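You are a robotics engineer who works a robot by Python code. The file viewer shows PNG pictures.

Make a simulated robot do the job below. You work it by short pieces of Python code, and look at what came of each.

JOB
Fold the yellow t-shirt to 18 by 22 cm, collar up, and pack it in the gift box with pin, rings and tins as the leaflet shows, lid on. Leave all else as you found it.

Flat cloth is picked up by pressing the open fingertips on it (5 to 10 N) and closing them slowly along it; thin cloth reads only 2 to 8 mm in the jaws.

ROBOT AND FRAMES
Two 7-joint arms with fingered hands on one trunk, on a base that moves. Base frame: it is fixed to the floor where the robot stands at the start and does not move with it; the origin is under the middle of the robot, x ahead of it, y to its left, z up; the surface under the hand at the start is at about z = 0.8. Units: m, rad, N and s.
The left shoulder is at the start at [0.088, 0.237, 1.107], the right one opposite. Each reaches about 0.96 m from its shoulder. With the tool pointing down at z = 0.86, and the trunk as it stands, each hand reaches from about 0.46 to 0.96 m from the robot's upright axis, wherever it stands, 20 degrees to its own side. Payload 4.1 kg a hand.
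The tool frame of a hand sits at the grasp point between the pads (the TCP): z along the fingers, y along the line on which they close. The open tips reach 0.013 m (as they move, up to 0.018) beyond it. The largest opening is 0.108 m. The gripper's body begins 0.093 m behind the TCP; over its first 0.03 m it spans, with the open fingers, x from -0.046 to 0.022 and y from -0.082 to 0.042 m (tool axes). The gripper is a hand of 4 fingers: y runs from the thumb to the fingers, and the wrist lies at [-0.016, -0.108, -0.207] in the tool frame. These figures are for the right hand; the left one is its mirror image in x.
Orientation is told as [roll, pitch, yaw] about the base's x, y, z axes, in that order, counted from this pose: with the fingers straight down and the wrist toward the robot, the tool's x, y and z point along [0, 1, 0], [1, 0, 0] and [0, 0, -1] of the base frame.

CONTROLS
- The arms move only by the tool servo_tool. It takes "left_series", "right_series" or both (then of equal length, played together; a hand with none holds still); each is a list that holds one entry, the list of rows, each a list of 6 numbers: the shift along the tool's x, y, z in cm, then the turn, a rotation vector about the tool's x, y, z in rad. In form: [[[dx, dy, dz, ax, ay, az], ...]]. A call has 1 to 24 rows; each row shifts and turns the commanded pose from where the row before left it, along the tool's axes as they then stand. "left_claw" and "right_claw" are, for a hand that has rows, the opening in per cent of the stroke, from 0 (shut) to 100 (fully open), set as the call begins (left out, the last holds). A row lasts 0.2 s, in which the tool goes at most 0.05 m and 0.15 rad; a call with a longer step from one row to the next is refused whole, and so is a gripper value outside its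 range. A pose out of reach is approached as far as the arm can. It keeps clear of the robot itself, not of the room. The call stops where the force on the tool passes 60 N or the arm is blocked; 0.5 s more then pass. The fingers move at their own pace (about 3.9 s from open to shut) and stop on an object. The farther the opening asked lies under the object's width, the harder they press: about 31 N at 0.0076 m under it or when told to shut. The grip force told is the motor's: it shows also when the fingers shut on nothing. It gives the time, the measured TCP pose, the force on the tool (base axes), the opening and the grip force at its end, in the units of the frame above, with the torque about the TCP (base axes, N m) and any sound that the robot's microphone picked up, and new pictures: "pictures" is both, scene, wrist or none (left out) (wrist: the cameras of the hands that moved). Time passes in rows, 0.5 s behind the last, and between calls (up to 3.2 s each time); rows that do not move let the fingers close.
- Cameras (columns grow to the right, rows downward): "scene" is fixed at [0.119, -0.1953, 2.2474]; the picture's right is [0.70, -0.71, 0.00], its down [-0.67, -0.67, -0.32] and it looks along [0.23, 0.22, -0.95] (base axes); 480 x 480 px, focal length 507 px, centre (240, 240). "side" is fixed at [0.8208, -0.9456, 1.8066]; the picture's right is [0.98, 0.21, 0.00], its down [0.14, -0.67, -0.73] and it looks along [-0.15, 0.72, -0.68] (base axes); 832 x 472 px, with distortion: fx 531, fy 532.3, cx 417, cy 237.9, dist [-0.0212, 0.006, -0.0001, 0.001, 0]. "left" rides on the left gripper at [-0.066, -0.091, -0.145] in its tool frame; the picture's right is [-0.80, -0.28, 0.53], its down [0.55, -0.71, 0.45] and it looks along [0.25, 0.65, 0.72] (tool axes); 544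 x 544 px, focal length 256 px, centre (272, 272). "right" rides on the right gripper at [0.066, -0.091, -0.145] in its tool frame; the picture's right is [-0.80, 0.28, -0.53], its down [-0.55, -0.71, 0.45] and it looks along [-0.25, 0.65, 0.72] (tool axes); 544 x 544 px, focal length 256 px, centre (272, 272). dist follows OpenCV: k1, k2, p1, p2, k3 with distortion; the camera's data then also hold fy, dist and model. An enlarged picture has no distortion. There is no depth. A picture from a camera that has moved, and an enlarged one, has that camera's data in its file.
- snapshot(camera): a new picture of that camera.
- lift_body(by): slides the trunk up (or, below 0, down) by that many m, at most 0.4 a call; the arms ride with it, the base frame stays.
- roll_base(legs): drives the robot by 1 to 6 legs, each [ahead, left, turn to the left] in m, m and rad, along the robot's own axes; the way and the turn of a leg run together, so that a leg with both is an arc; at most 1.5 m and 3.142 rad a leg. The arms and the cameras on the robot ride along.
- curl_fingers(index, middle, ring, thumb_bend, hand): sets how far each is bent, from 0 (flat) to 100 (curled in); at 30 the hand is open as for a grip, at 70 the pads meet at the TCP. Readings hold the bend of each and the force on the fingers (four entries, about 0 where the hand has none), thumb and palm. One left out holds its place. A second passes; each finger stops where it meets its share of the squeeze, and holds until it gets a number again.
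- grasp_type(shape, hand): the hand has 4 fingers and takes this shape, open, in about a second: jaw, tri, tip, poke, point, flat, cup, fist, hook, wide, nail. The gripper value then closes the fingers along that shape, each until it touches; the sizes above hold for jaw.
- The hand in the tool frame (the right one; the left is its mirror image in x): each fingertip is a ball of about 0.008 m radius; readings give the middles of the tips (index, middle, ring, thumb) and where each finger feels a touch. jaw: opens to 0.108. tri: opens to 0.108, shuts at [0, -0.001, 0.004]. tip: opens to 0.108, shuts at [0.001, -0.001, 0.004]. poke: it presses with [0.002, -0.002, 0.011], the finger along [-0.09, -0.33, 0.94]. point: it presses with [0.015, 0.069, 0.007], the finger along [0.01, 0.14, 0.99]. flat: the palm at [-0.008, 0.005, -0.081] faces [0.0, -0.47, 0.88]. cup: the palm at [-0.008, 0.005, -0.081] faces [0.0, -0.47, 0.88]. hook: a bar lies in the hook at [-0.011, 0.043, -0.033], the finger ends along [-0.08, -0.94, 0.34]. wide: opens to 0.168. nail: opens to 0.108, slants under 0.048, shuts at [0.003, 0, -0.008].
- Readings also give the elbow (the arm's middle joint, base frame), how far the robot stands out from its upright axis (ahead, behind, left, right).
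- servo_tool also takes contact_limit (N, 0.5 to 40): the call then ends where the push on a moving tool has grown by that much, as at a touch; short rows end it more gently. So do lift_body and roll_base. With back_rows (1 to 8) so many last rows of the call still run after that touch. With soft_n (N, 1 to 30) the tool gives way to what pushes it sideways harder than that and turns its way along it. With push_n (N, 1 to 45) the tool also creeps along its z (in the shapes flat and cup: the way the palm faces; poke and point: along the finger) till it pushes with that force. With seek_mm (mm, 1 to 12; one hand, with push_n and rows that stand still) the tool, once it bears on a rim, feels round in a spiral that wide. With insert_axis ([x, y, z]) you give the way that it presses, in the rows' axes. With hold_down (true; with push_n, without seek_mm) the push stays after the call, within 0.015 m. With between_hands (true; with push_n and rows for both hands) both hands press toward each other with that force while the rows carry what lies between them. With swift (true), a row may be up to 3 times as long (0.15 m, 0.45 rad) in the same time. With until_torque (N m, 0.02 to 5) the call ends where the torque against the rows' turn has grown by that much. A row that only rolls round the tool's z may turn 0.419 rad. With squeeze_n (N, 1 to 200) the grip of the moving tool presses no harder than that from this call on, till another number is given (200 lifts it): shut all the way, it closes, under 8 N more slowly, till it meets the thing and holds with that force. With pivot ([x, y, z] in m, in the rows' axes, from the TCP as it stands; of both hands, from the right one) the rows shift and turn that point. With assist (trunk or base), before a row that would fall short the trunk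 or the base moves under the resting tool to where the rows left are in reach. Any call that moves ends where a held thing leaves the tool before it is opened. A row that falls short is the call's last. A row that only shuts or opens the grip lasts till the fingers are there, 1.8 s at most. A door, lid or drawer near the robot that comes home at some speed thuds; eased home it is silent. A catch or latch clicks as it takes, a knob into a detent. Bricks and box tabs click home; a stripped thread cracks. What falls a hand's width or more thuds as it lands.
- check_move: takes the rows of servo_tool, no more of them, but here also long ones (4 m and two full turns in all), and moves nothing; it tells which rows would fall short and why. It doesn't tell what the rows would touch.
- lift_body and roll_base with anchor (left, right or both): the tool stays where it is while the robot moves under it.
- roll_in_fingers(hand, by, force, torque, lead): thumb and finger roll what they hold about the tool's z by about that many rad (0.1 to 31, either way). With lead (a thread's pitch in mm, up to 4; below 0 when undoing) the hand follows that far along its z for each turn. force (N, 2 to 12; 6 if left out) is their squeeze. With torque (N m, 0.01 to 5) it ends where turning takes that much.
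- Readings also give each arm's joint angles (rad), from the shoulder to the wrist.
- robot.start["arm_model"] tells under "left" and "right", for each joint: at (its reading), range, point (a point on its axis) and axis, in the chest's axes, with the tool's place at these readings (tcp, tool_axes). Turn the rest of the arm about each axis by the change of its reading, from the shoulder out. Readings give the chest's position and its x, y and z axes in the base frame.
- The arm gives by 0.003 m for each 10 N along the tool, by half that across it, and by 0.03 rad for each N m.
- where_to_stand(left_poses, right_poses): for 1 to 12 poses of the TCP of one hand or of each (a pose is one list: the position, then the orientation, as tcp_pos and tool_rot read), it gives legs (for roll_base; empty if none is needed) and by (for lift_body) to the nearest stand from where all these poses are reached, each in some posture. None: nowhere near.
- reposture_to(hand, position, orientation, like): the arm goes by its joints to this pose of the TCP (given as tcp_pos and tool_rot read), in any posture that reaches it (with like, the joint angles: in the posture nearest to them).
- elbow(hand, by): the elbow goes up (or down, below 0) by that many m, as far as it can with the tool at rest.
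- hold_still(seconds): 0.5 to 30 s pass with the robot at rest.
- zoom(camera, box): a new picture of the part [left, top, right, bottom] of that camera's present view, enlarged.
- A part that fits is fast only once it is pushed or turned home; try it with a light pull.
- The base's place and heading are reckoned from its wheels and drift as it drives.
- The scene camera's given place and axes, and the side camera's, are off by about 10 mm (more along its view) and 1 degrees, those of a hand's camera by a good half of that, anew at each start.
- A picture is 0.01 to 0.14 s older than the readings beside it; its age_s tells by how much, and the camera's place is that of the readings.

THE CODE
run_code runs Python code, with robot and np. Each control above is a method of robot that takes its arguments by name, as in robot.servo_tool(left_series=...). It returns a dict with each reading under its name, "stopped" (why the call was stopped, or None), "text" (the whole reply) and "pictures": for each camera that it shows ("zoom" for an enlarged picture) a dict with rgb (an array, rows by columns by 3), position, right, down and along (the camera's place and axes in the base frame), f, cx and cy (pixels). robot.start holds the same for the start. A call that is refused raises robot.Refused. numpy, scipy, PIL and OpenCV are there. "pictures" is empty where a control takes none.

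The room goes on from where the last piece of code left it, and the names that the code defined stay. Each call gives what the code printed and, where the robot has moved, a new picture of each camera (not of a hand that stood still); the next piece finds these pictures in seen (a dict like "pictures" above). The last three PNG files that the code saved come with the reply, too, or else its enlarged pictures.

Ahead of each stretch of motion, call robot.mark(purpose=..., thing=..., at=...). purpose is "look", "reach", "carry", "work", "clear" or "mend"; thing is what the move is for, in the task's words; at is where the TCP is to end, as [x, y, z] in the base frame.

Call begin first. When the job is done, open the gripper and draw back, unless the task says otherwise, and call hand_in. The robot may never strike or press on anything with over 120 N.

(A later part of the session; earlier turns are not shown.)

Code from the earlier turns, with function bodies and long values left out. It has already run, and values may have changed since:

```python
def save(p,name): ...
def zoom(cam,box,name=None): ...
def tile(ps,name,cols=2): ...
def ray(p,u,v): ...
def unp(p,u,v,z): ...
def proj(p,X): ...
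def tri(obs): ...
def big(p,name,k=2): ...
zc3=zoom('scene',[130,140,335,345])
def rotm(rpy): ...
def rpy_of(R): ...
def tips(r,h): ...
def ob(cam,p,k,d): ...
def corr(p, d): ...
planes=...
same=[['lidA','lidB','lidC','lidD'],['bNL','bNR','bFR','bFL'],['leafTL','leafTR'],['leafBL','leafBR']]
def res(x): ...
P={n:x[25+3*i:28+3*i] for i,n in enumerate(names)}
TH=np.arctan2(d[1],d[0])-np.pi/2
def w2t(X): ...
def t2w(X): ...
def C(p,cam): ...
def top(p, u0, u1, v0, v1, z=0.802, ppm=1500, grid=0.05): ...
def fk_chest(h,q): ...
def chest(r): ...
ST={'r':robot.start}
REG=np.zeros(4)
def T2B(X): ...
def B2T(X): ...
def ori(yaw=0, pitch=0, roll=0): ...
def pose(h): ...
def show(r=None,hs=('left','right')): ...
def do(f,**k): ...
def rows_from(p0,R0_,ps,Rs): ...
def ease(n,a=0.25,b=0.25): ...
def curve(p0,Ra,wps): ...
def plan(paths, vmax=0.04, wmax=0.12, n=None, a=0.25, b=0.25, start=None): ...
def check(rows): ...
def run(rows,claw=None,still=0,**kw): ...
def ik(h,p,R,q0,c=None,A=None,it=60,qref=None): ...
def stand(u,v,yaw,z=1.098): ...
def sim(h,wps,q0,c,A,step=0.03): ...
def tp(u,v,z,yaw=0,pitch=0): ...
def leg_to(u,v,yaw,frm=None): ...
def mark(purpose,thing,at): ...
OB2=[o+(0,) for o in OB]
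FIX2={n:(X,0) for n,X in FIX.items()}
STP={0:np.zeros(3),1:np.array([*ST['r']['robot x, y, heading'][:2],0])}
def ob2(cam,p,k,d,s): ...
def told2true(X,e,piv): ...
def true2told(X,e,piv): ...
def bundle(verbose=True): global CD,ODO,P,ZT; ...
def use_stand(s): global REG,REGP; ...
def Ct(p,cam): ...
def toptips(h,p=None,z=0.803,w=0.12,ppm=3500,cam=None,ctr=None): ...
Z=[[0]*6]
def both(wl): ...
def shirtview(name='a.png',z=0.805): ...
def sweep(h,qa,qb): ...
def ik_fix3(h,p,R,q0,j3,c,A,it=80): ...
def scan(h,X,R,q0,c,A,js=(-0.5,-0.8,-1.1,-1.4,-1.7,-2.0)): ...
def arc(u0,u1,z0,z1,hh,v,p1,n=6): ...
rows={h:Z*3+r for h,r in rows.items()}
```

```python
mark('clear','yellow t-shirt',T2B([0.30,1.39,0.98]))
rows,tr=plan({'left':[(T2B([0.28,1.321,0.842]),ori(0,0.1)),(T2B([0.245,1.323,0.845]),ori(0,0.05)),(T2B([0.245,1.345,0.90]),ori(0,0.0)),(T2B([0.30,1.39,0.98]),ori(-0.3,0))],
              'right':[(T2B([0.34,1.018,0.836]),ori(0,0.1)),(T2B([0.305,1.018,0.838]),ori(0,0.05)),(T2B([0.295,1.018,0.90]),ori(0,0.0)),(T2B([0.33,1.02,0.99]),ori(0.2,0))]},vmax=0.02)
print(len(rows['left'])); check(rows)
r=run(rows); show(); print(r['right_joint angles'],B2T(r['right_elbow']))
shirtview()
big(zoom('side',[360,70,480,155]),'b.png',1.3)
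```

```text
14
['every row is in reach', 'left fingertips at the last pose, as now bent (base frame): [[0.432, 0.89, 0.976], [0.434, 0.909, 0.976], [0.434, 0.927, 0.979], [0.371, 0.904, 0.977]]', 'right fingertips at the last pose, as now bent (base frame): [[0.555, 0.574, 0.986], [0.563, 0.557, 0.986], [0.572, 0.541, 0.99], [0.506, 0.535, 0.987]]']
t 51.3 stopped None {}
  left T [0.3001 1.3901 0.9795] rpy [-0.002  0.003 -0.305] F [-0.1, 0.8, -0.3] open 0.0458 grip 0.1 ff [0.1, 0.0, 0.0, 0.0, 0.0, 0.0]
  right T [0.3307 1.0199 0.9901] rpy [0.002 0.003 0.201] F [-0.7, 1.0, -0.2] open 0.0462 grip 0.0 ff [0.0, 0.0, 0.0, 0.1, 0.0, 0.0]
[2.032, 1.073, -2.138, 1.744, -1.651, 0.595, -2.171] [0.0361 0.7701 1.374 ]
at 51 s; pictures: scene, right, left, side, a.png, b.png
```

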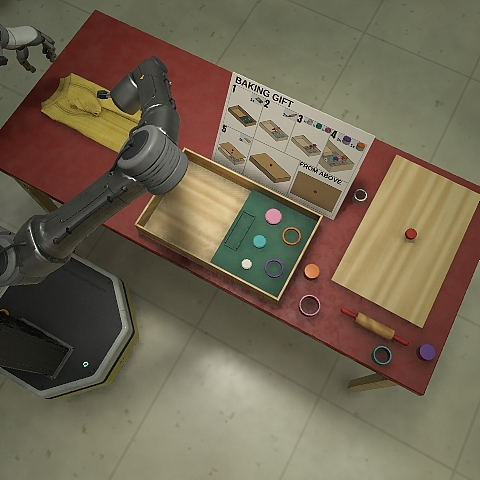

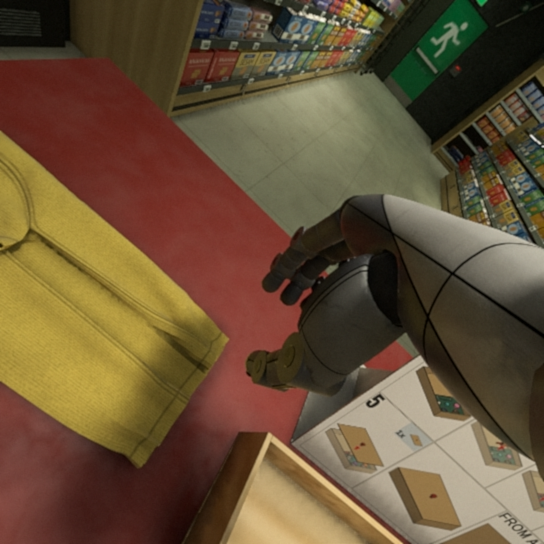

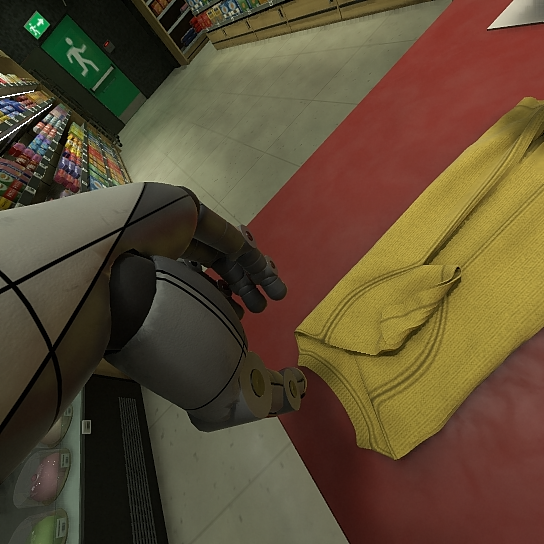

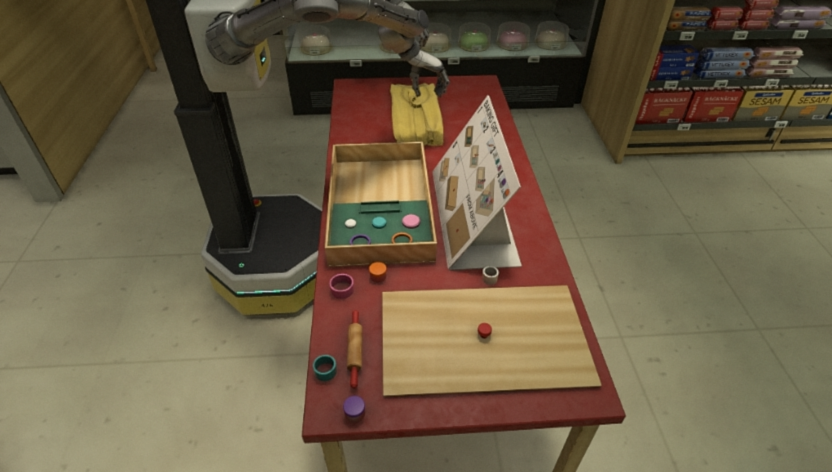

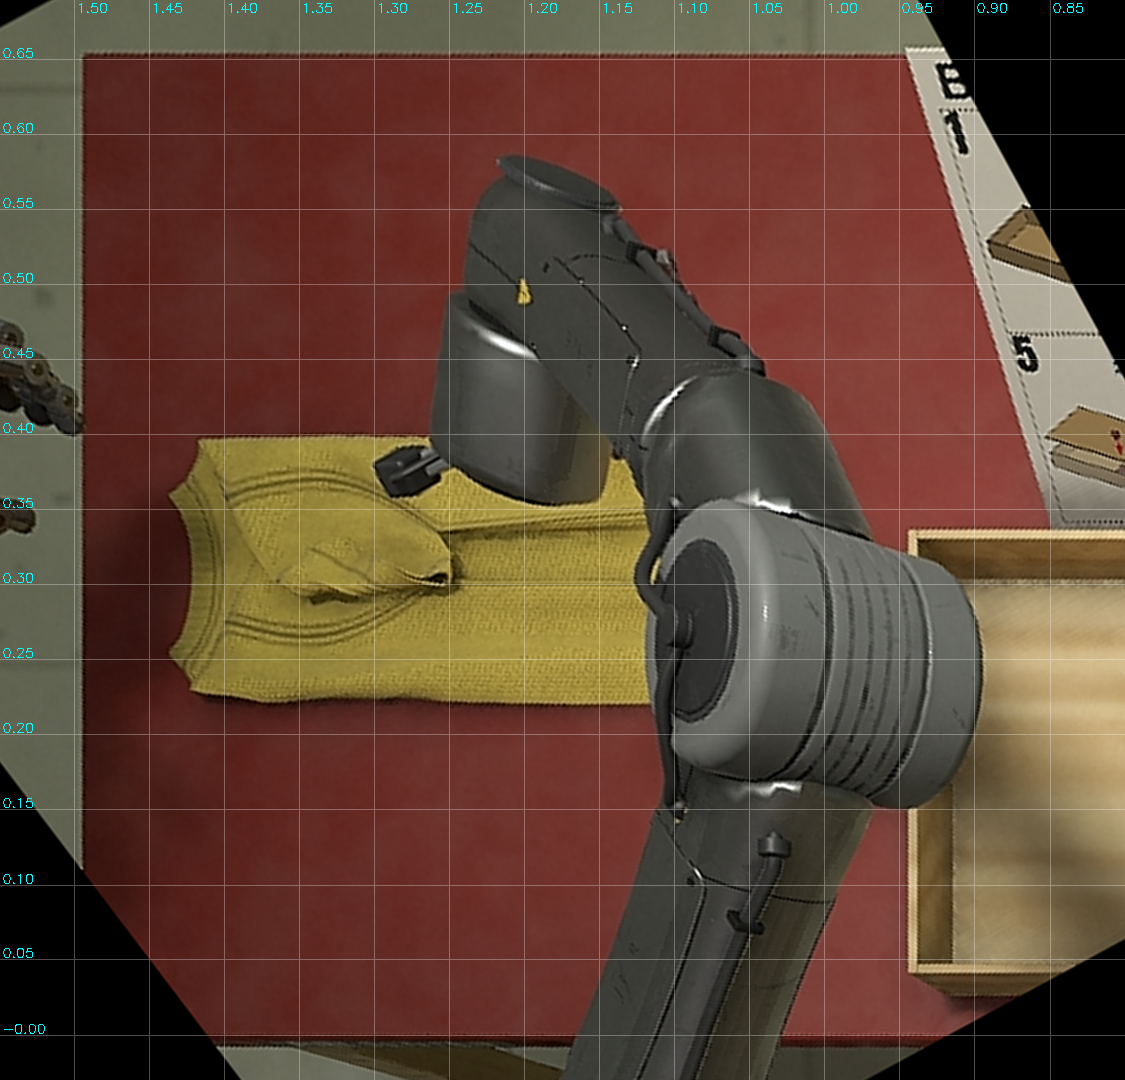

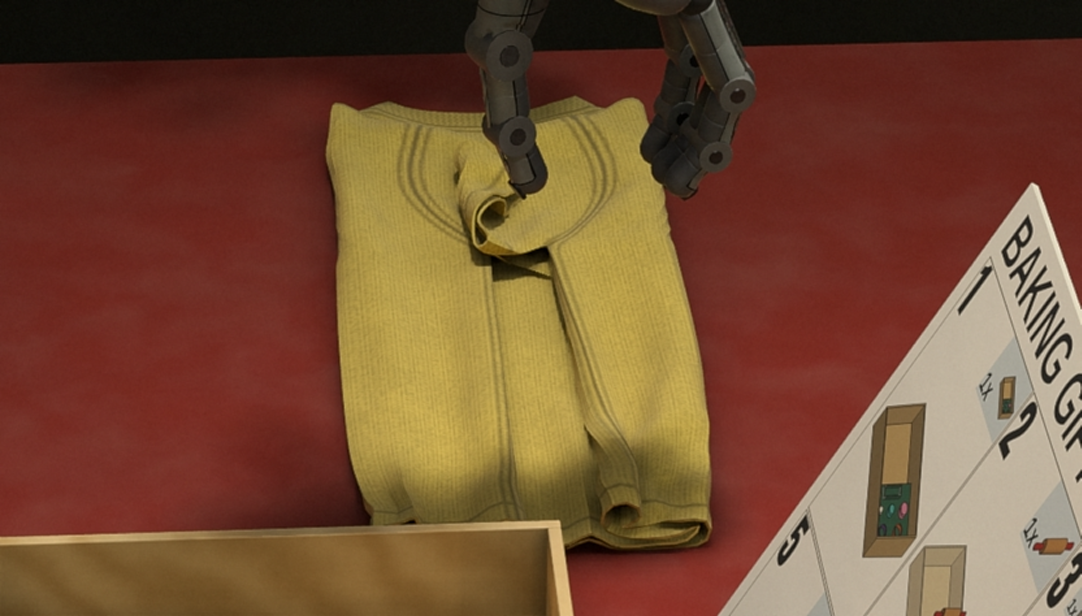

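```python
c,A=stand(0.31,1.87,-np.pi/2,1.16)
qa=np.array(ST['r']['right_joint angles'])
def sweep(h,qa,qb):
    Xs=[]
    for s in np.linspace(0,1,9):
        t,R,pts,ax=fk_chest(h,qa+(qb-qa)*s); X=c+A@t; R=A@R; Xs.append(X)
        cam=X+R@np.array([0.066 if h=='right' else -0.066,-0.091,-0.145])
        print('%.2f'%s,B2T(X).round(2),'cam',B2T(cam).round(2),'wr',B2T(c+A@pts[5]).round(2),'elb',B2T(c+A@pts[3]).round(2))
    Xs=np.array(Xs); d=Xs[-1]-Xs[0]; s=np.clip((Xs-Xs[0])@d/(d@d),0,1); print('dev',np.linalg.norm(Xs-Xs[0]-s[:,None]*d,axis=1).max())
for X,j3 in(([0.22,1.07,0.93],-1.2),([0.22,1.07,0.93],-1.6),([0.17,1.08,0.95],-1.4)):
    qb,e,m,_=ik_fix3('right',T2B(X),ori(-np.pi/2+0.5),[1.2,0.4,-1.0,1.0,1.06,-0.9,0.2],j3,c,A); print(qb,e,m)
    sweep('right',qa,qb)
t,R,pts,ax=fk_chest('left',ST['r']['left_joint angles']); print(B2T(c+A@t),B2T(c+A@pts[5]))
```

```text
[ 1.3054  0.6789 -1.2     1.3844  1.135  -0.9691  0.5475] 4.221776645650982e-05 1.0380200635911256
0.00 [0.13 1.22 1.  ] cam [0.17 1.33 1.14] wr [0.09 1.33 1.2 ] elb [-0.12  1.52  1.38]
0.12 [0.26 1.23 1.04] cam [0.23 1.29 1.21] wr [0.13 1.32 1.21] elb [-0.11  1.5   1.35]
0.25 [0.34 1.2  1.11] cam [0.23 1.24 1.26] wr [0.16 1.3  1.22] elb [-0.1   1.48  1.33]
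0.38 [0.36 1.14 1.19] cam [0.2  1.18 1.27] wr [0.18 1.28 1.23] elb [-0.1   1.46  1.3 ]
0.50 [0.33 1.07 1.22] cam [0.17 1.15 1.23] wr [0.19 1.25 1.24] elb [-0.09  1.45  1.27]
0.62 [0.28 1.01 1.2 ] cam [0.16 1.15 1.17] wr [0.19 1.23 1.23] elb [-0.08  1.44  1.23]
0.75 [0.23 0.99 1.12] cam [0.17 1.16 1.11] wr [0.18 1.2  1.21] elb [-0.07  1.43  1.2 ]
0.88 [0.21 1.01 1.02] cam [0.21 1.18 1.08] wr [0.17 1.17 1.18] elb [-0.07  1.43  1.17]
1.00 [0.22 1.07 0.93] cam [0.23 1.18 1.08] wr [0.15 1.16 1.14] elb [-0.06  1.43  1.13]
dev 0.312199548357059
[ 1.5271  0.7322 -1.6     1.4018  1.3181 -0.7161  0.6677] 7.388426039270745e-06 0.96563
0.00 [0.13 1.22 1.  ] cam [0.17 1.33 1.14] wr [0.09 1.33 1.2 ] elb [-0.12  1.52  1.38]
0.12 [0.24 1.23 1.03] cam [0.22 1.29 1.2 ] wr [0.12 1.32 1.21] elb [-0.11  1.5   1.36]
0.25 [0.31 1.2  1.09] cam [0.22 1.23 1.25] wr [0.14 1.3  1.22] elb [-0.11  1.48  1.34]
0.38 [0.34 1.14 1.15] cam [0.18 1.17 1.25] wr [0.16 1.27 1.23] elb [-0.1   1.47  1.32]
0.50 [0.31 1.07 1.18] cam [0.15 1.15 1.21] wr [0.17 1.25 1.23] elb [-0.09  1.46  1.3 ]
0.62 [0.27 1.02 1.15] cam [0.14 1.15 1.15] wr [0.17 1.22 1.22] elb [-0.08  1.45  1.28]
0.75 [0.23 1.   1.09] cam [0.16 1.17 1.1 ] wr [0.16 1.19 1.21] elb [-0.07  1.44  1.26]
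0.88 [0.21 1.02 1.01] cam [0.2  1.19 1.08] wr [0.16 1.17 1.18] elb [-0.06  1.43  1.23]
1.00 [0.22 1.07 0.93] cam [0.23 1.18 1.08] wr [0.15 1.16 1.14] elb [-0.05  1.42  1.2 ]
dev 0.2609154526990112
[ 1.4208  0.8413 -1.4     1.4805  1.2866 -0.8389  0.565 ] 7.319422398101305e-06 1.0327921878410449
0.00 [0.13 1.22 1.  ] cam [0.17 1.33 1.14] wr [0.09 1.33 1.2 ] elb [-0.12  1.52  1.38]
0.12 [0.24 1.23 1.03] cam [0.22 1.29 1.21] wr [0.12 1.32 1.21] elb [-0.12  1.5   1.36]
0.25 [0.32 1.2  1.11] cam [0.21 1.24 1.26] wr [0.14 1.3  1.23] elb [-0.12  1.49  1.34]
0.38 [0.33 1.14 1.18] cam [0.17 1.18 1.26] wr [0.15 1.28 1.24] elb [-0.11  1.47  1.31]
0.50 [0.3  1.07 1.21] cam [0.13 1.15 1.23] wr [0.15 1.26 1.24] elb [-0.11  1.46  1.29]
0.62 [0.24 1.02 1.19] cam [0.11 1.15 1.17] wr [0.14 1.23 1.24] elb [-0.11  1.46  1.27]
0.75 [0.18 1.   1.12] cam [0.13 1.17 1.12] wr [0.13 1.2  1.22] elb [-0.1   1.45  1.24]
0.88 [0.16 1.02 1.03] cam [0.16 1.19 1.1 ] wr [0.12 1.18 1.19] elb [-0.1   1.44  1.21]
1.00 [0.17 1.08 0.95] cam [0.18 1.19 1.1 ] wr [0.1  1.17 1.16] elb [-0.1   1.44  1.19]
dev 0.2860021711667288
[0.4954 1.2537 0.9852] [0.5438 1.3529 1.1917]
at 51 s; pictures: none, as the robot has not moved
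```

```python
for st,ps in [((0.29,1.78,-np.pi/2),[(1.03,0.815,0),(1.03,0.815,0.12),(1.15,0.95,0.1)]),((0.29,1.93,-np.pi/2),[(1.30,0.95,0.1),(1.40,0.83,0.25),(1.245,0.825,0),(1.245,1.12,0.1)])]:
    c,A=stand(*st,1.16); print(st)
    for v,z,p in ps:
        scan('right',[0.248,v,z],ori(-np.pi/2+0.5,p),[1.08,0.67,-0.76,1.14,-2.34,1.17,-2.57],c,A)
        scan('left',[0.370,v,z],ori(-np.pi/2-0.5,p),ST['r']['left_joint angles'],c,A)
```

```text
(0.29, 1.78, -1.5707963267948966)
right [0.248, 1.03, 0.815] -0.5:-0.11(z0.97) -0.8:0.03(z1.02) -1.1:0.14(z1.07) -1.4:0.22(z1.12) -1.7:0.25(z1.16) -2.0:0.23(z1.20)
left [0.37, 1.03, 0.815] -0.5:0.68(z0.92) -0.8:0.86(z0.97) -1.1:1.02(z1.03) -1.4:1.00(z1.09) -1.7:0.87(z1.14) -2.0:0.57(z1.19)
right [0.248, 1.03, 0.815] -0.5:-0.08(z0.95) -0.8:0.09(z1.01) -1.1:0.24(z1.06) -1.4:0.37(z1.11) -1.7:0.49(z1.16) -2.0:0.57(z1.21)
left [0.37, 1.03, 0.815] -0.5:0.69(z0.90) -0.8:0.90(z0.95) -1.1:0.96(z1.01) -1.4:0.95(z1.07) -1.7:0.87(z1.13) -2.0:0.57(z1.18)
right [0.248, 1.15, 0.95] -0.5:0.27(z0.99) -0.8:0.47(z1.08) -1.1:0.62(z1.15) -1.4:0.74(z1.22) -1.7:0.74(z1.29) -2.0:0.57(z1.35)
left [0.37, 1.15, 0.95] -0.5:0.35(z0.92) -0.8:0.40(z1.01) -1.1:0.39(z1.10) -1.4:0.38(z1.17) -1.7:0.38(z1.24) -2.0:0.40(z1.29)
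(0.29, 1.93, -1.5707963267948966)
right [0.248, 1.3, 0.95] -0.5:0.27(z0.99) -0.8:0.47(z1.08) -1.1:0.62(z1.15) -1.4:0.74(z1.22) -1.7:0.74(z1.29) -2.0:0.57(z1.35)
left [0.37, 1.3, 0.95] -0.5:0.35(z0.92) -0.8:0.40(z1.01) -1.1:0.39(z1.10) -1.4:0.38(z1.17) -1.7:0.38(z1.24) -2.0:0.40(z1.29)
right [0.248, 1.4, 0.83] -0.5:0.16(z0.87) -0.8:0.19(z0.96) -1.1:0.18(z1.04) -1.4:0.14(z1.12) -1.7:0.07(z1.19) -2.0:-0.01(z1.26)
left [0.37, 1.4, 0.83] -0.5:0.24(z0.79) -0.8:0.22(z0.86) -1.1:0.22(z0.95) -1.4:0.22(z1.02) -1.7:0.24(z1.09) -2.0:0.26(z1.16)
right [0.248, 1.245, 0.825] -0.5:0.03(z0.94) -0.8:0.22(z1.01) -1.1:0.37(z1.07) -1.4:0.50(z1.13) -1.7:0.62(z1.19) -2.0:0.57(z1.24)
left [0.37, 1.245, 0.825] -0.5:0.56(z0.89) -0.8:0.74(z0.95) -1.1:0.74(z1.02) -1.4:0.73(z1.09) -1.7:0.73(z1.15) -2.0:0.57(z1.21)
right [0.248, 1.245, 1.12] -0.5:0.21(z1.13) -0.8:0.32(z1.20) -1.1:0.37(z1.26) -1.4:0.40(z1.31) -1.7:0.38(z1.36) -2.0:0.32(z1.40)
left [0.37, 1.245, 1.12] -0.5:0.32(z1.08) -0.8:0.59(z1.16) -1.1:0.59(z1.23) -1.4:0.58(z1.30) -1.7:0.58(z1.35) -2.0:0.57(z1.41)
at 51 s; pictures: none, as the robot has not moved
```

```python
def frm(u,v,yaw): return [*T2B([u,v,0])[:2],yaw+TH+REG[3]]
via=(-0.24,1.84,-0.87); end=(0.30,1.785,-np.pi/2)
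legs=[leg_to(*via),leg_to(*end,frm=frm(*via))]; print(legs)
mark('reach','yellow t-shirt',T2B([0.37,1.03,0.83]))
r=do(robot.roll_base,legs=legs); show()
x,y,h=r['robot x, y, heading']; print(B2T([x,y,0]),h-TH-REG[3])
```

```text
[[-0.19903037069943685, 0.6321865112856575, -0.8716844450305246], [0.24194541953590132, 0.49844486651660863, -0.7007963267948965]]
t 58.4 stopped None {}
  left T [0.4844 1.1563 0.9801] rpy [-0.002  0.002 -1.883] F [1.9, -2.8, 1.6] open 0.0458 grip 0.1 ff [0.0, 0.0, 0.0, 0.0, 0.1, 0.0]
  right T [0.1136 1.1286 0.99  ] rpy [ 0.002  0.004 -1.379] F [0.2, 0.1, 0.9] open 0.0462 grip 0.0 ff [0.0, 0.1, 0.0, 0.0, 0.0, 0.0]
[0.3044 1.7814 0.    ] -1.5793155549694753
at 58 s; pictures: scene, right, left, side
```

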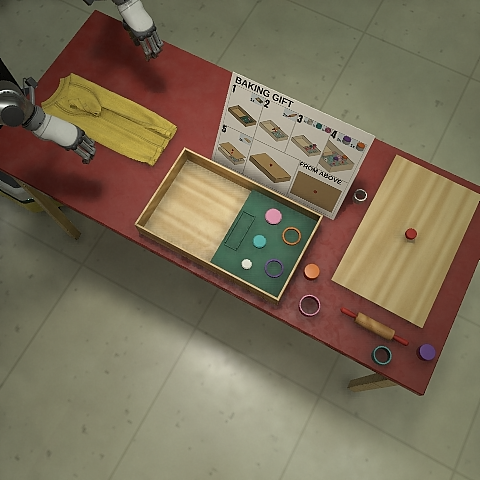

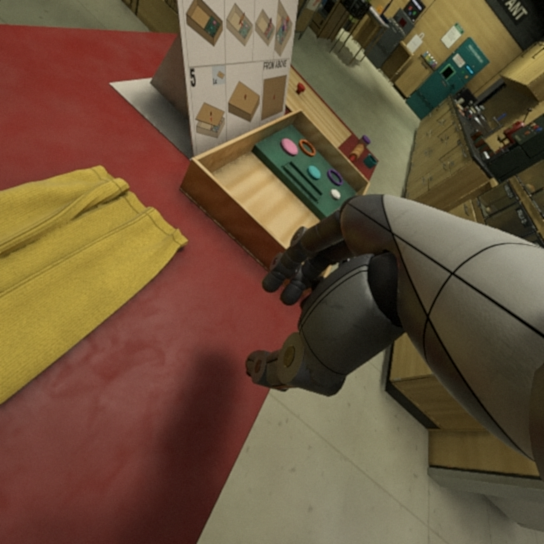

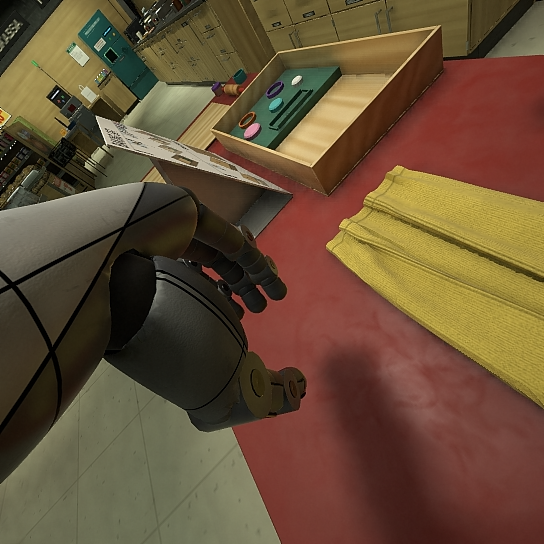

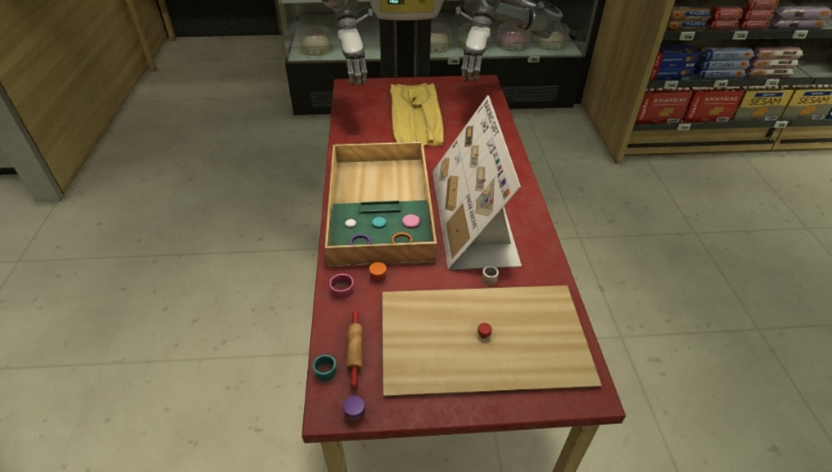

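```python
zr5=zoom('right',[90,60,390,360]); big(zr5,'a.png',2.2)
zl5=zoom('left',[190,10,480,300]); big(zl5,'b.png',2.2)
S2=dict(seen)
shirtview('c.png')
# keep enlarged views of the parts for later
KEEP={}
for n,b in dict(tray=[210,185,325,300],pinside=[290,255,440,405],white=[320,160,400,240],lid=[325,150,480,330],boxL=[130,140,250,260]).items(): KEEP['scene_'+n]=zoom('scene',b)
for n,b in dict(tray=[315,190,455,270],near=[300,250,440,330],pin=[290,305,490,425],white=[420,245,560,325],knob=[420,295,560,375],boxL=[315,135,455,215]).items(): KEEP['side_'+n]=zoom('side',b)
```

```text
at 58 s; pictures: a.png, b.png, c.png
```

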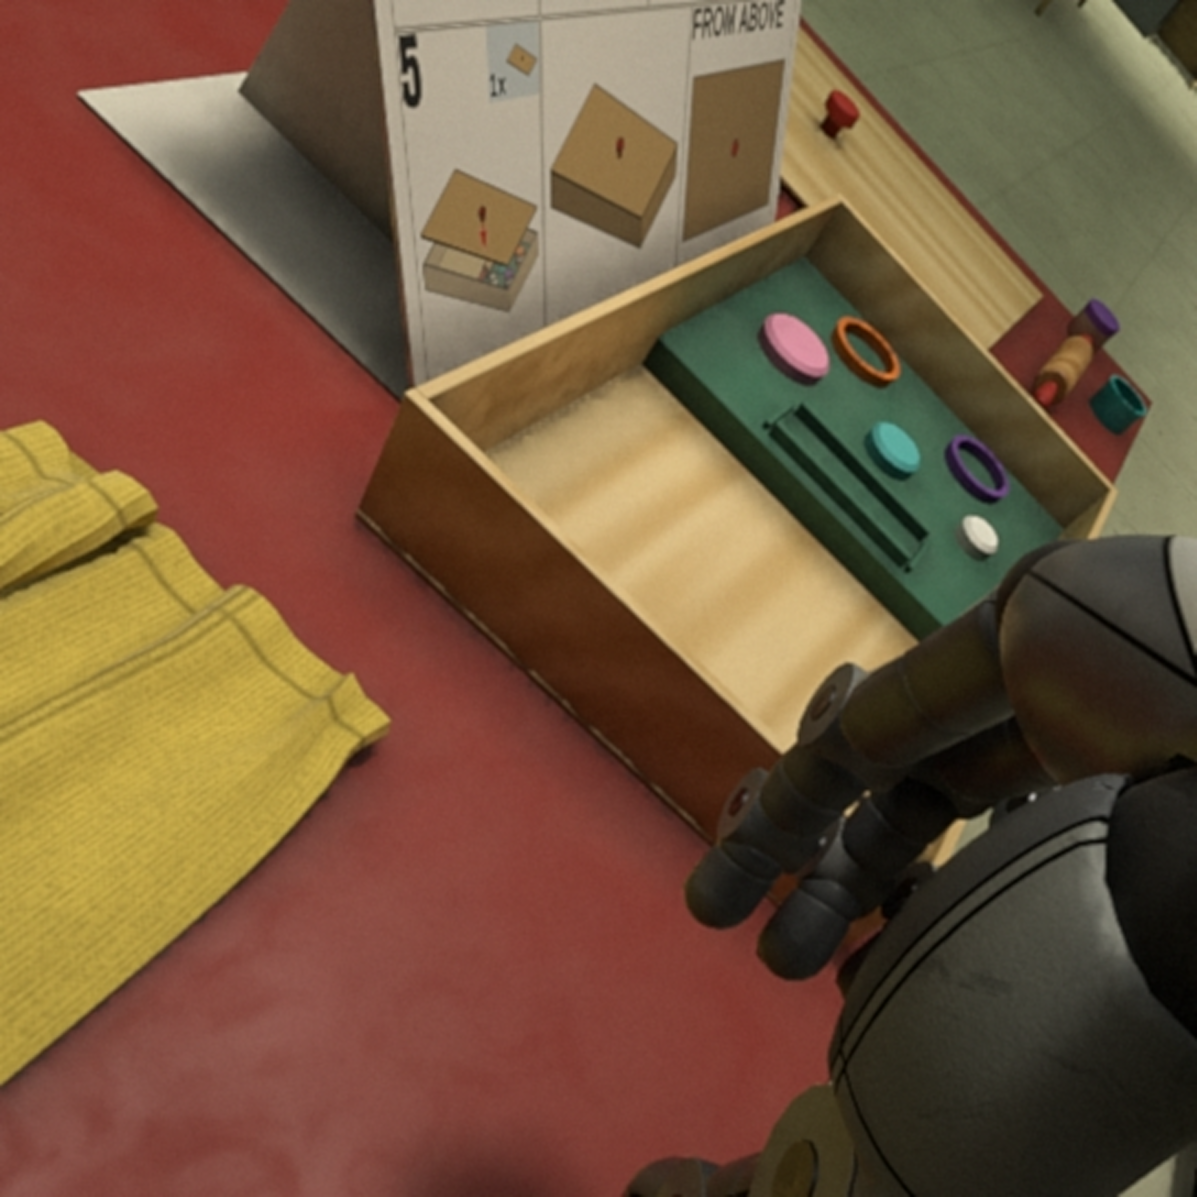

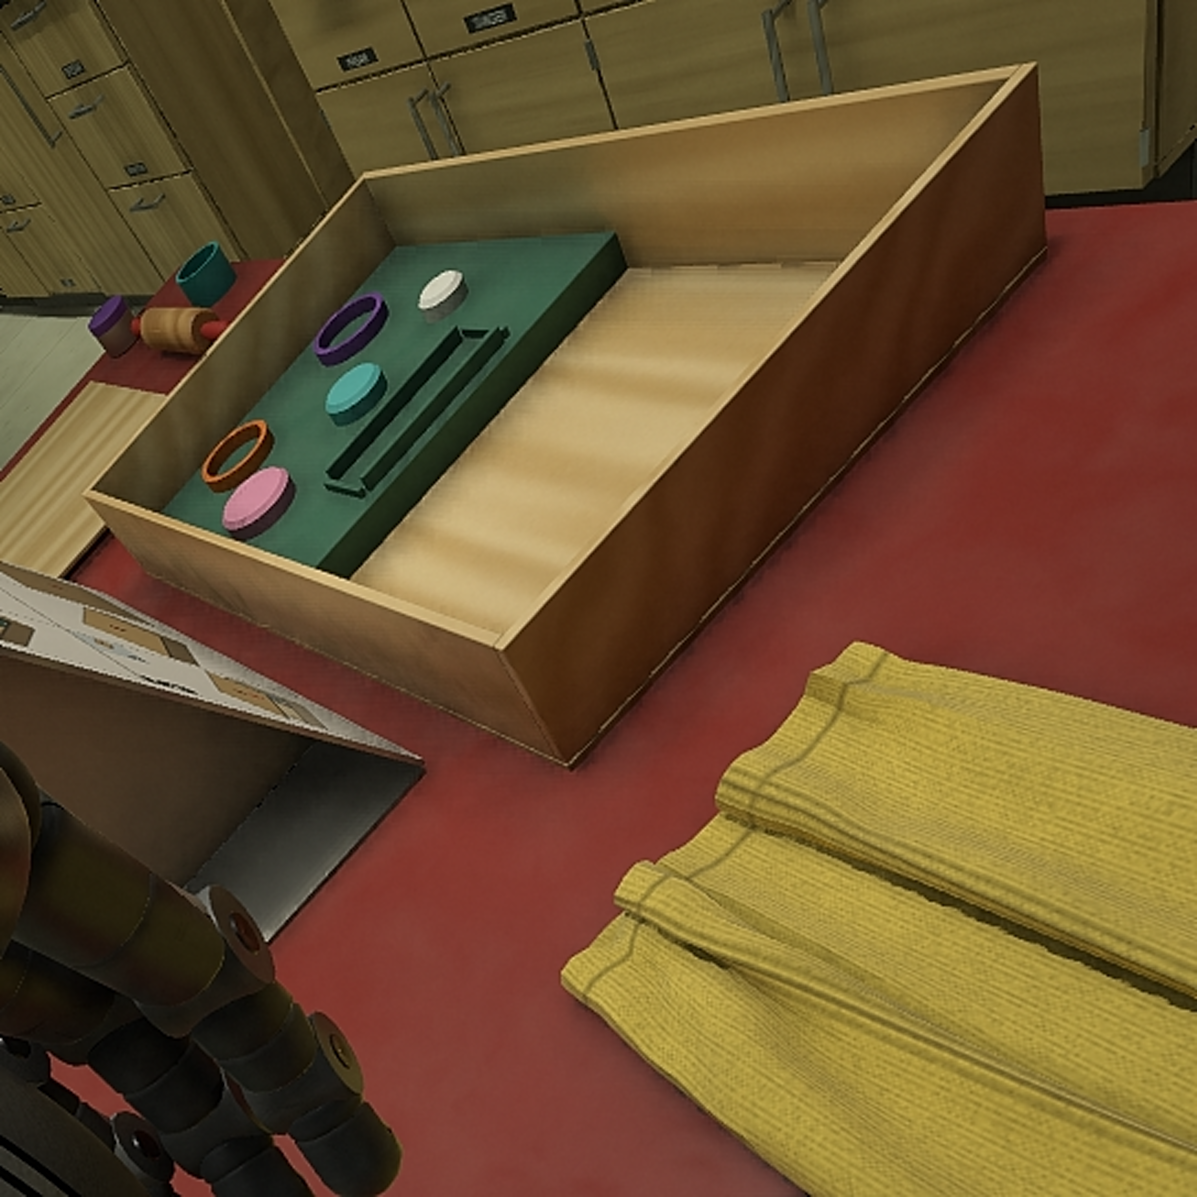

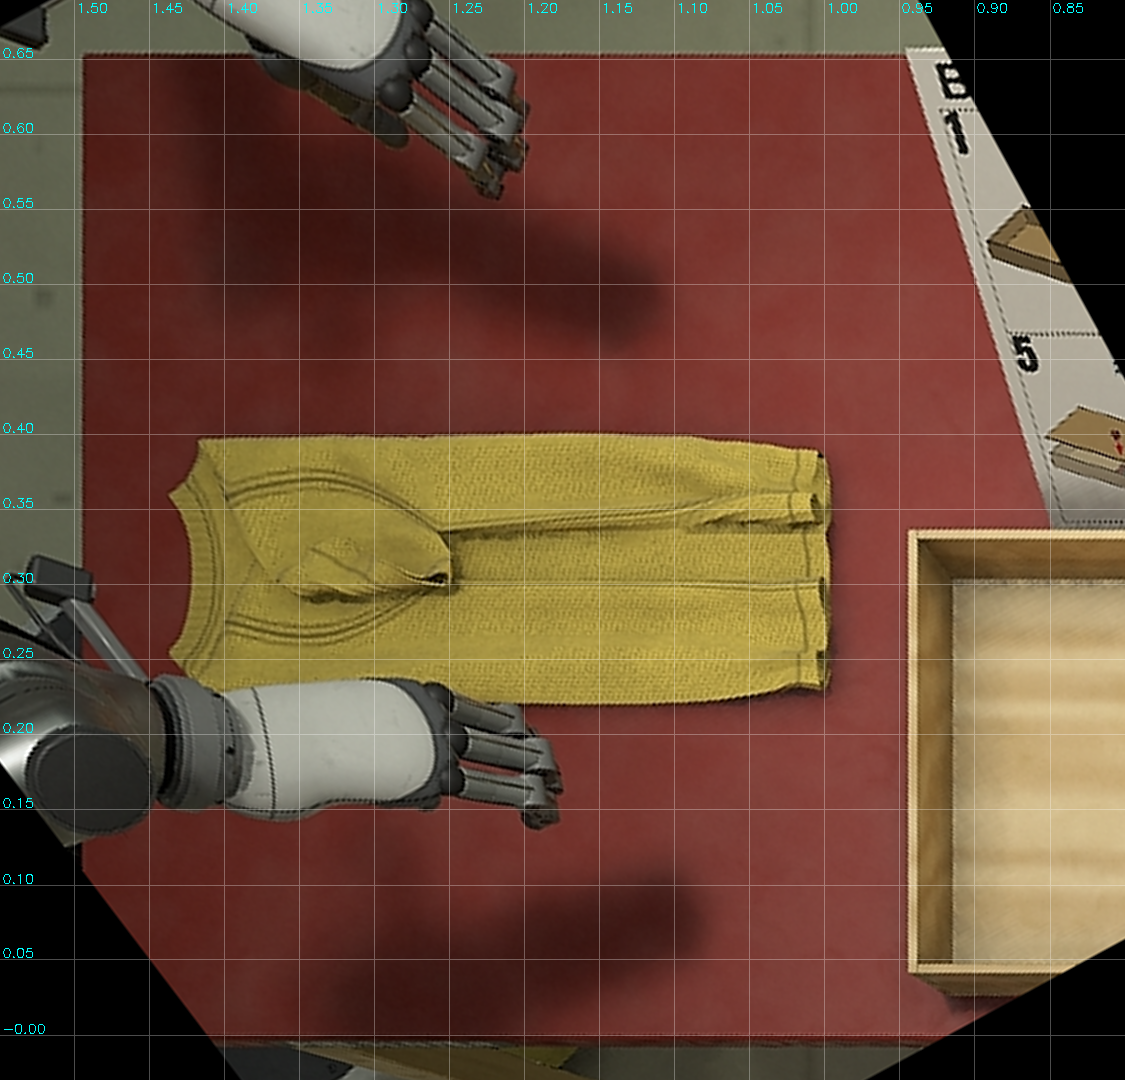

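```python
STP[2]=np.array([*ST['r']['robot x, y, heading'][:2],0])
ob2('right',zr5,2.2,dict(bFL=(406,392),bFR=(840,197),bNR=(1117,490),bFLb=(357,514),knob=(843,105),tNR=(1151,403),pinkpeg=(797,344),tealpeg=(896,446),whitepeg=(981,533),Rix2=(720,893),Rmi2=(796,943),pt=(1102,314),tr=(1126,396)),2)
ob2('left',zl5,2.2,dict(bFL=(502,652),bFR=(84,494),bNR=(363,172),bNL=(1037,62),bFLb=(571,769),bNLb=(1047,254),pinkpeg=(256,498),tealpeg=(354,390),whitepeg=(440,289),Lix2=(358,1158),pt=(108,313),tr=(198,262)),2)
ob2('scene',zc3,2.5,dict(tealpeg=(759,590),whitepeg=(683,725)),0)
t=tips(ST['r'],'left'); FIX2.update(Lix2=(t[0],2)); t=tips(ST['r'],'right'); FIX2.update(Rix2=(t[0],2),Rmi2=(t[1],2))
planes['table'][0].extend(['bFLb','bNLb']); P['bFLb']=t2w([0.31,0.92,0.8]); P['bNLb']=t2w([0.027,0.92,0.8])
same.append(['pinkpeg','tealpeg','whitepeg'])
OB2=[o for o in OB2 if o[0] not in('hemF',) and not(o[0]=='slF2' and o[1]=='left')]
planes['shirt'][0].remove('hemF')
bundle(); use_stand(2); show()
for n in P:
    if n[0] in 'btpwok': print(n,w2t(P[n]))
```

```text
{'scene': array([-0.0005,  0.0031,  0.0204,  0.0013, -0.0025, -0.0064]), 'side': array([-0.001 , -0.0012,  0.0011, -0.0098,  0.0023, -0.0093]), 'right': array([ 0.0001,  0.0014, -0.0016, -0.0075,  0.0102, -0.0079]), 'left': array([-0.0025, -0.0018,  0.0194, -0.0058, -0.0095, -0.0132])} 0.798996080405672 {0: array([0., 0., 0.]), 1: array([ 0.0053, -0.0013, -0.0112]), 2: array([ 0.0083, -0.0049, -0.0057])} 54.173568393104624
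('knob', 'right') 0 [ 0.3399 -2.5804]
('tNR', 'right') 0 [0.4386 2.4415]
('bFL', 'side') 0 [-0.6705 -1.9957]
('bFL', 'right') 1 [ 2.2003 -0.0108]
('tFL', 'left') 1 [-0.6714 -2.3554]
('bFR', 'right') 2 [-0.5099 -2.2637]
('pt', 'right') 2 [1.2345 2.4348]
('bNR', 'left') 2 [2.0583 0.4869]
('pt', 'left') 2 [-2.1818  0.4899]
t 58.4 stopped None {}
  left T [0.4811 1.154  0.9801] rpy [-0.002  0.002 -1.886] F [1.9, -2.8, 1.6] open 0.0458 grip 0.1 ff [0.0, 0.0, 0.0, 0.0, 0.1, 0.0]
  right T [0.1102 1.1274 0.99  ] rpy [ 0.002  0.004 -1.382] F [0.2, 0.1, 0.9] open 0.0462 grip 0.0 ff [0.0, 0.1, 0.0, 0.0, 0.0, 0.0]
bFL [0.3077 0.9202 0.869 ]
bFLb [0.307  0.9193 0.8006]
bFR [0.3078 0.4581 0.8692]
bNL [0.0248 0.9186 0.8693]
bNLb [0.0227 0.9169 0.799 ]
bNR [0.0274 0.4573 0.8696]
knob [0.3962 0.2114 0.8357]
ot [0.157  0.4136 0.8339]
pinkpeg [0.2516 0.5879 0.8352]
pr [0.0674 0.3755 0.8278]
pt [0.1046 0.0411 0.8302]
tFL [0.6541 1.5019 0.7981]
tFR [0.6588 0.0002 0.7993]
tNR [ 0.0008 -0.0003  0.7975]
tealpeg [0.1639 0.587  0.8349]
tr [0.039  0.1439 0.8265]
whitepeg [0.0853 0.5863 0.8352]
wr [0.4396 0.3905 0.8296]
at 58 s; pictures: none, as the robot has not moved
```

```python
SP=0.42; YL=-np.pi/2-SP; YR=-np.pi/2+SP
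rows,tr=plan({'left':[(T2B([0.39,1.05,0.89]),ori(YL,0.03)),(T2B([0.370,1.034,0.845]),ori(YL,0))],'right':[(T2B([0.225,1.05,0.89]),ori(YR,0.03)),(T2B([0.250,1.034,0.845]),ori(YR,0))]},vmax=0.025)
print(len(rows['left'])); print(robot.check_move(left_series=[rows['left']+[[0,0,2.8,0,0,0]]],right_series=[rows['right']+[[0,0,2.8,0,0,0]]])['text'])
```

```text
11
every row is in reach
left fingertips at the last pose, as now bent (base frame): [[0.555, 0.551, 0.813], [0.574, 0.547, 0.813], [0.592, 0.544, 0.816], [0.576, 0.609, 0.814]]
right fingertips at the last pose, as now bent (base frame): [[0.479, 0.529, 0.813], [0.465, 0.516, 0.813], [0.452, 0.504, 0.817], [0.431, 0.568, 0.814]]
at 58 s; pictures: scene, side
```

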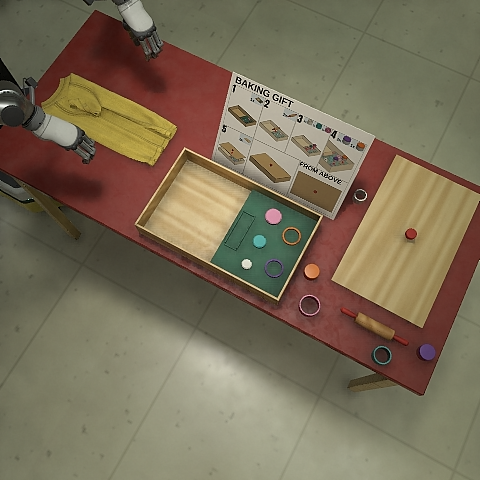

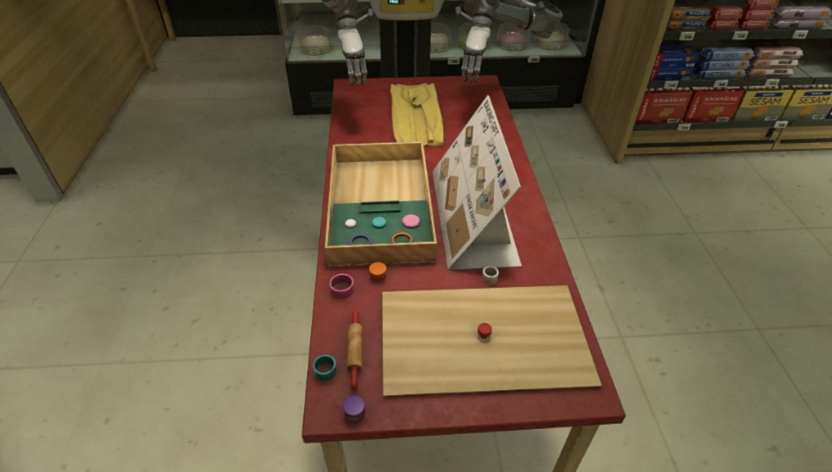

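```python
mark('reach','yellow t-shirt',T2B([0.370,1.034,0.845]))
r=run(rows,claw=44); show(); print(r['right_joint angles'],B2T(r['right_elbow']),r['left_joint angles'])
sl=robot.snapshot(camera='left')['pictures']['left']; sr=robot.snapshot(camera='right')['pictures']['right']
tile([toptips('left',sl,z=0.81),toptips('right',sr,z=0.81)],'c.png')
```

```text
t 61.1 stopped None {}
  left T [0.3693 1.0341 0.8447] rpy [ 0.002 -0.003 -1.991] F [2.9, -1.3, 3.2] open 0.0469 grip 0.1 ff [0.0, 0.0, 0.0, 0.1, 0.0, 0.0]
  right T [0.2501 1.0333 0.8446] rpy [ 0.003  0.    -1.15 ] F [-1.1, 0.1, 2.1] open 0.0482 grip 0.0 ff [0.0, 0.1, 0.0, 0.0, 0.0, 0.0]
[1.676, 0.613, -2.0, 1.203, -1.518, 0.438, -2.508] [-0.0147  1.3188  1.236 ] [0.944, 0.56, -0.909, 1.595, 0.691, -1.194, 0.67]
at 61 s; pictures: scene, right, left, side, c.png
```

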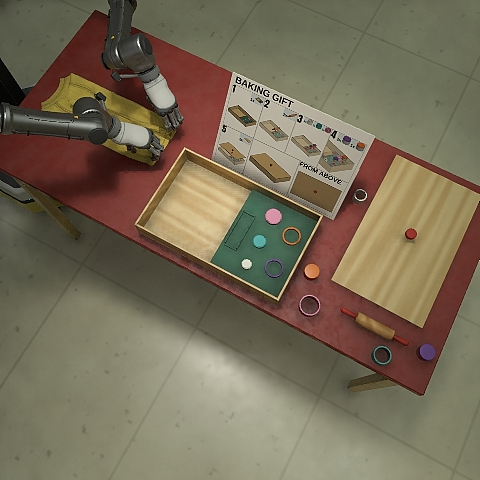

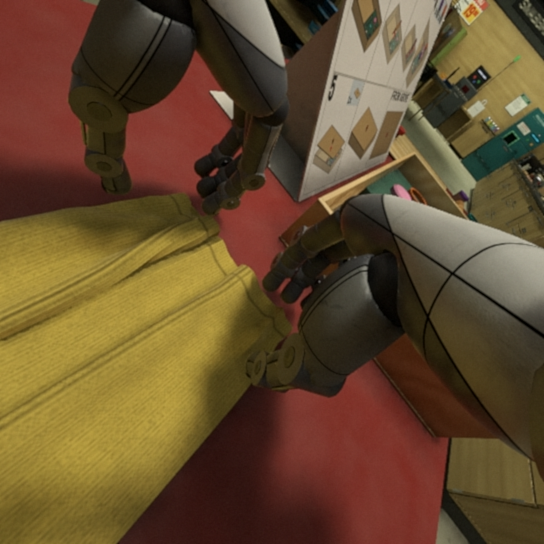

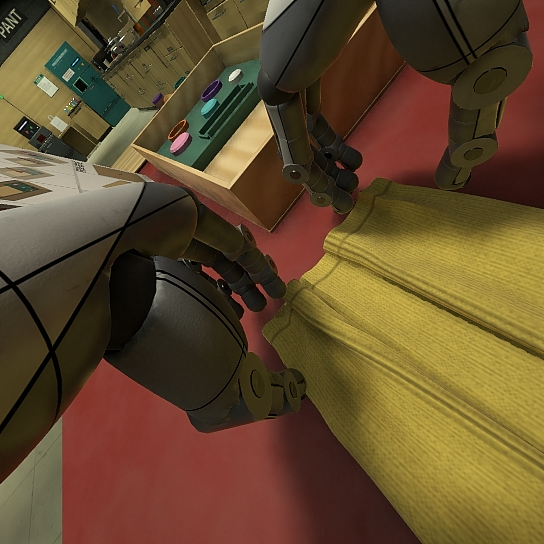

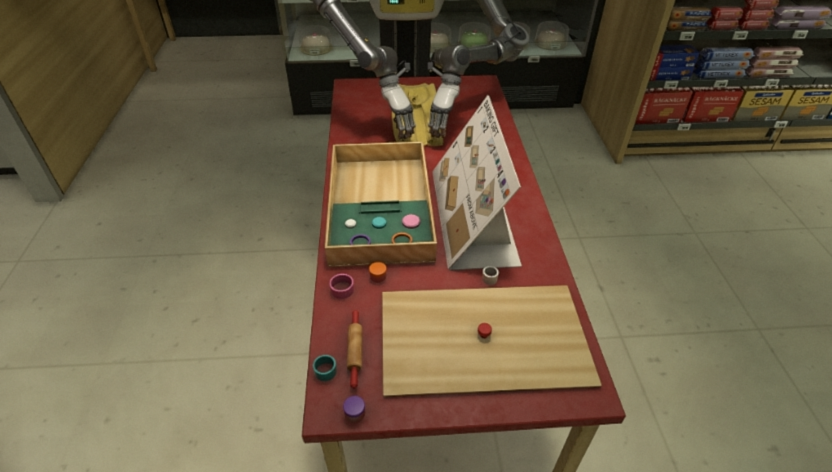

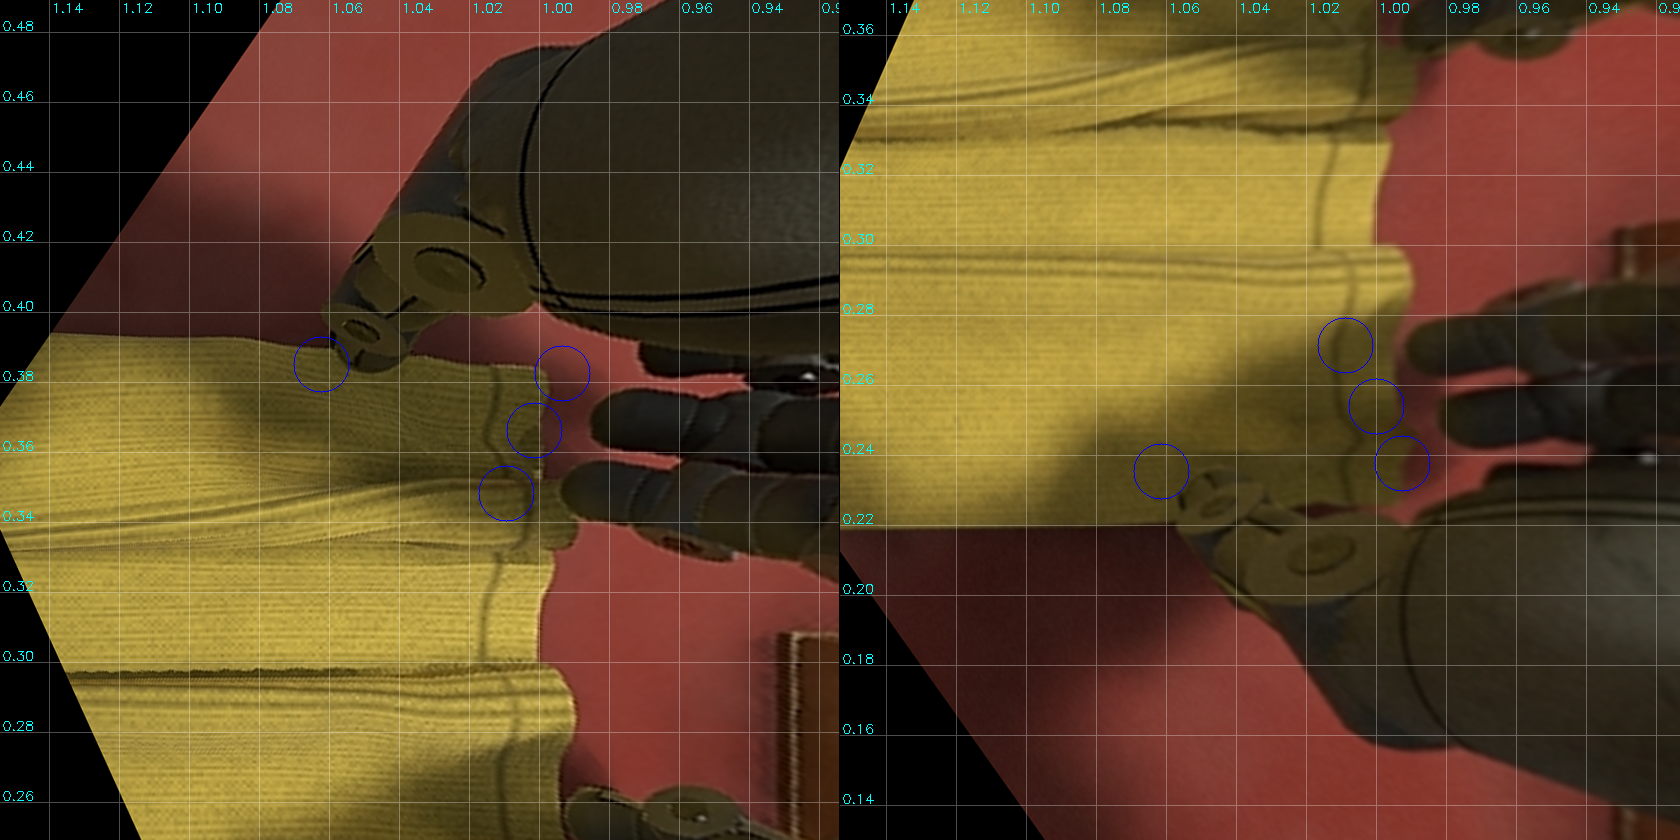

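```python
mark('reach','yellow t-shirt',T2B([0.364,1.037,0.817]))
rows,_=plan({'left':[(T2B([0.364,1.037,0.8185]),ori(YL))],'right':[(T2B([0.249,1.037,0.8185]),ori(YR))]},n=3)
r=run(rows,still=8,push_n=8); show()
r=run({'left':Z*11,'right':Z*11},claw=0,push_n=8); show()
shirtview()
tile([zoom('left',[230,150,500,420]),zoom('right',[70,150,340,420])],'b.png')
big(zoom('side',[360,70,480,155]),'c.png',1.3)
```

```text
t 63.8 stopped None {}
  left T [0.3645 1.0369 0.8197] rpy [-0.004  0.002 -1.991] F [3.5, -0.2, 4.6] open 0.0469 grip 0.1 ff [0.1, 0.0, 0.0, 0.0, 0.0, 0.0]
  right T [0.2493 1.0367 0.8167] rpy [-0.005  0.    -1.151] F [-1.4, -0.6, 3.7] open 0.0483 grip 0.2 ff [0.0, 0.0, 0.0, 0.1, 0.0, 0.1]
t 68.7 stopped None {}
  left T [0.364  1.0372 0.8183] rpy [-0.005 -0.002 -1.989] F [1.8, -0.4, 7.8] open 0.0 grip 31.1 ff [0.0, 0.1, 0.0, 0.0, 0.0, 0.0]
  right T [0.2499 1.0371 0.8169] rpy [-0.003 -0.002 -1.151] F [0.4, 1.2, 8.2] open 0.0 grip 30.7 ff [0.0, 0.0, 0.1, 0.0, 0.0, 0.0]
at 69 s; pictures: scene, right, left, side, a.png, b.png, c.png
```

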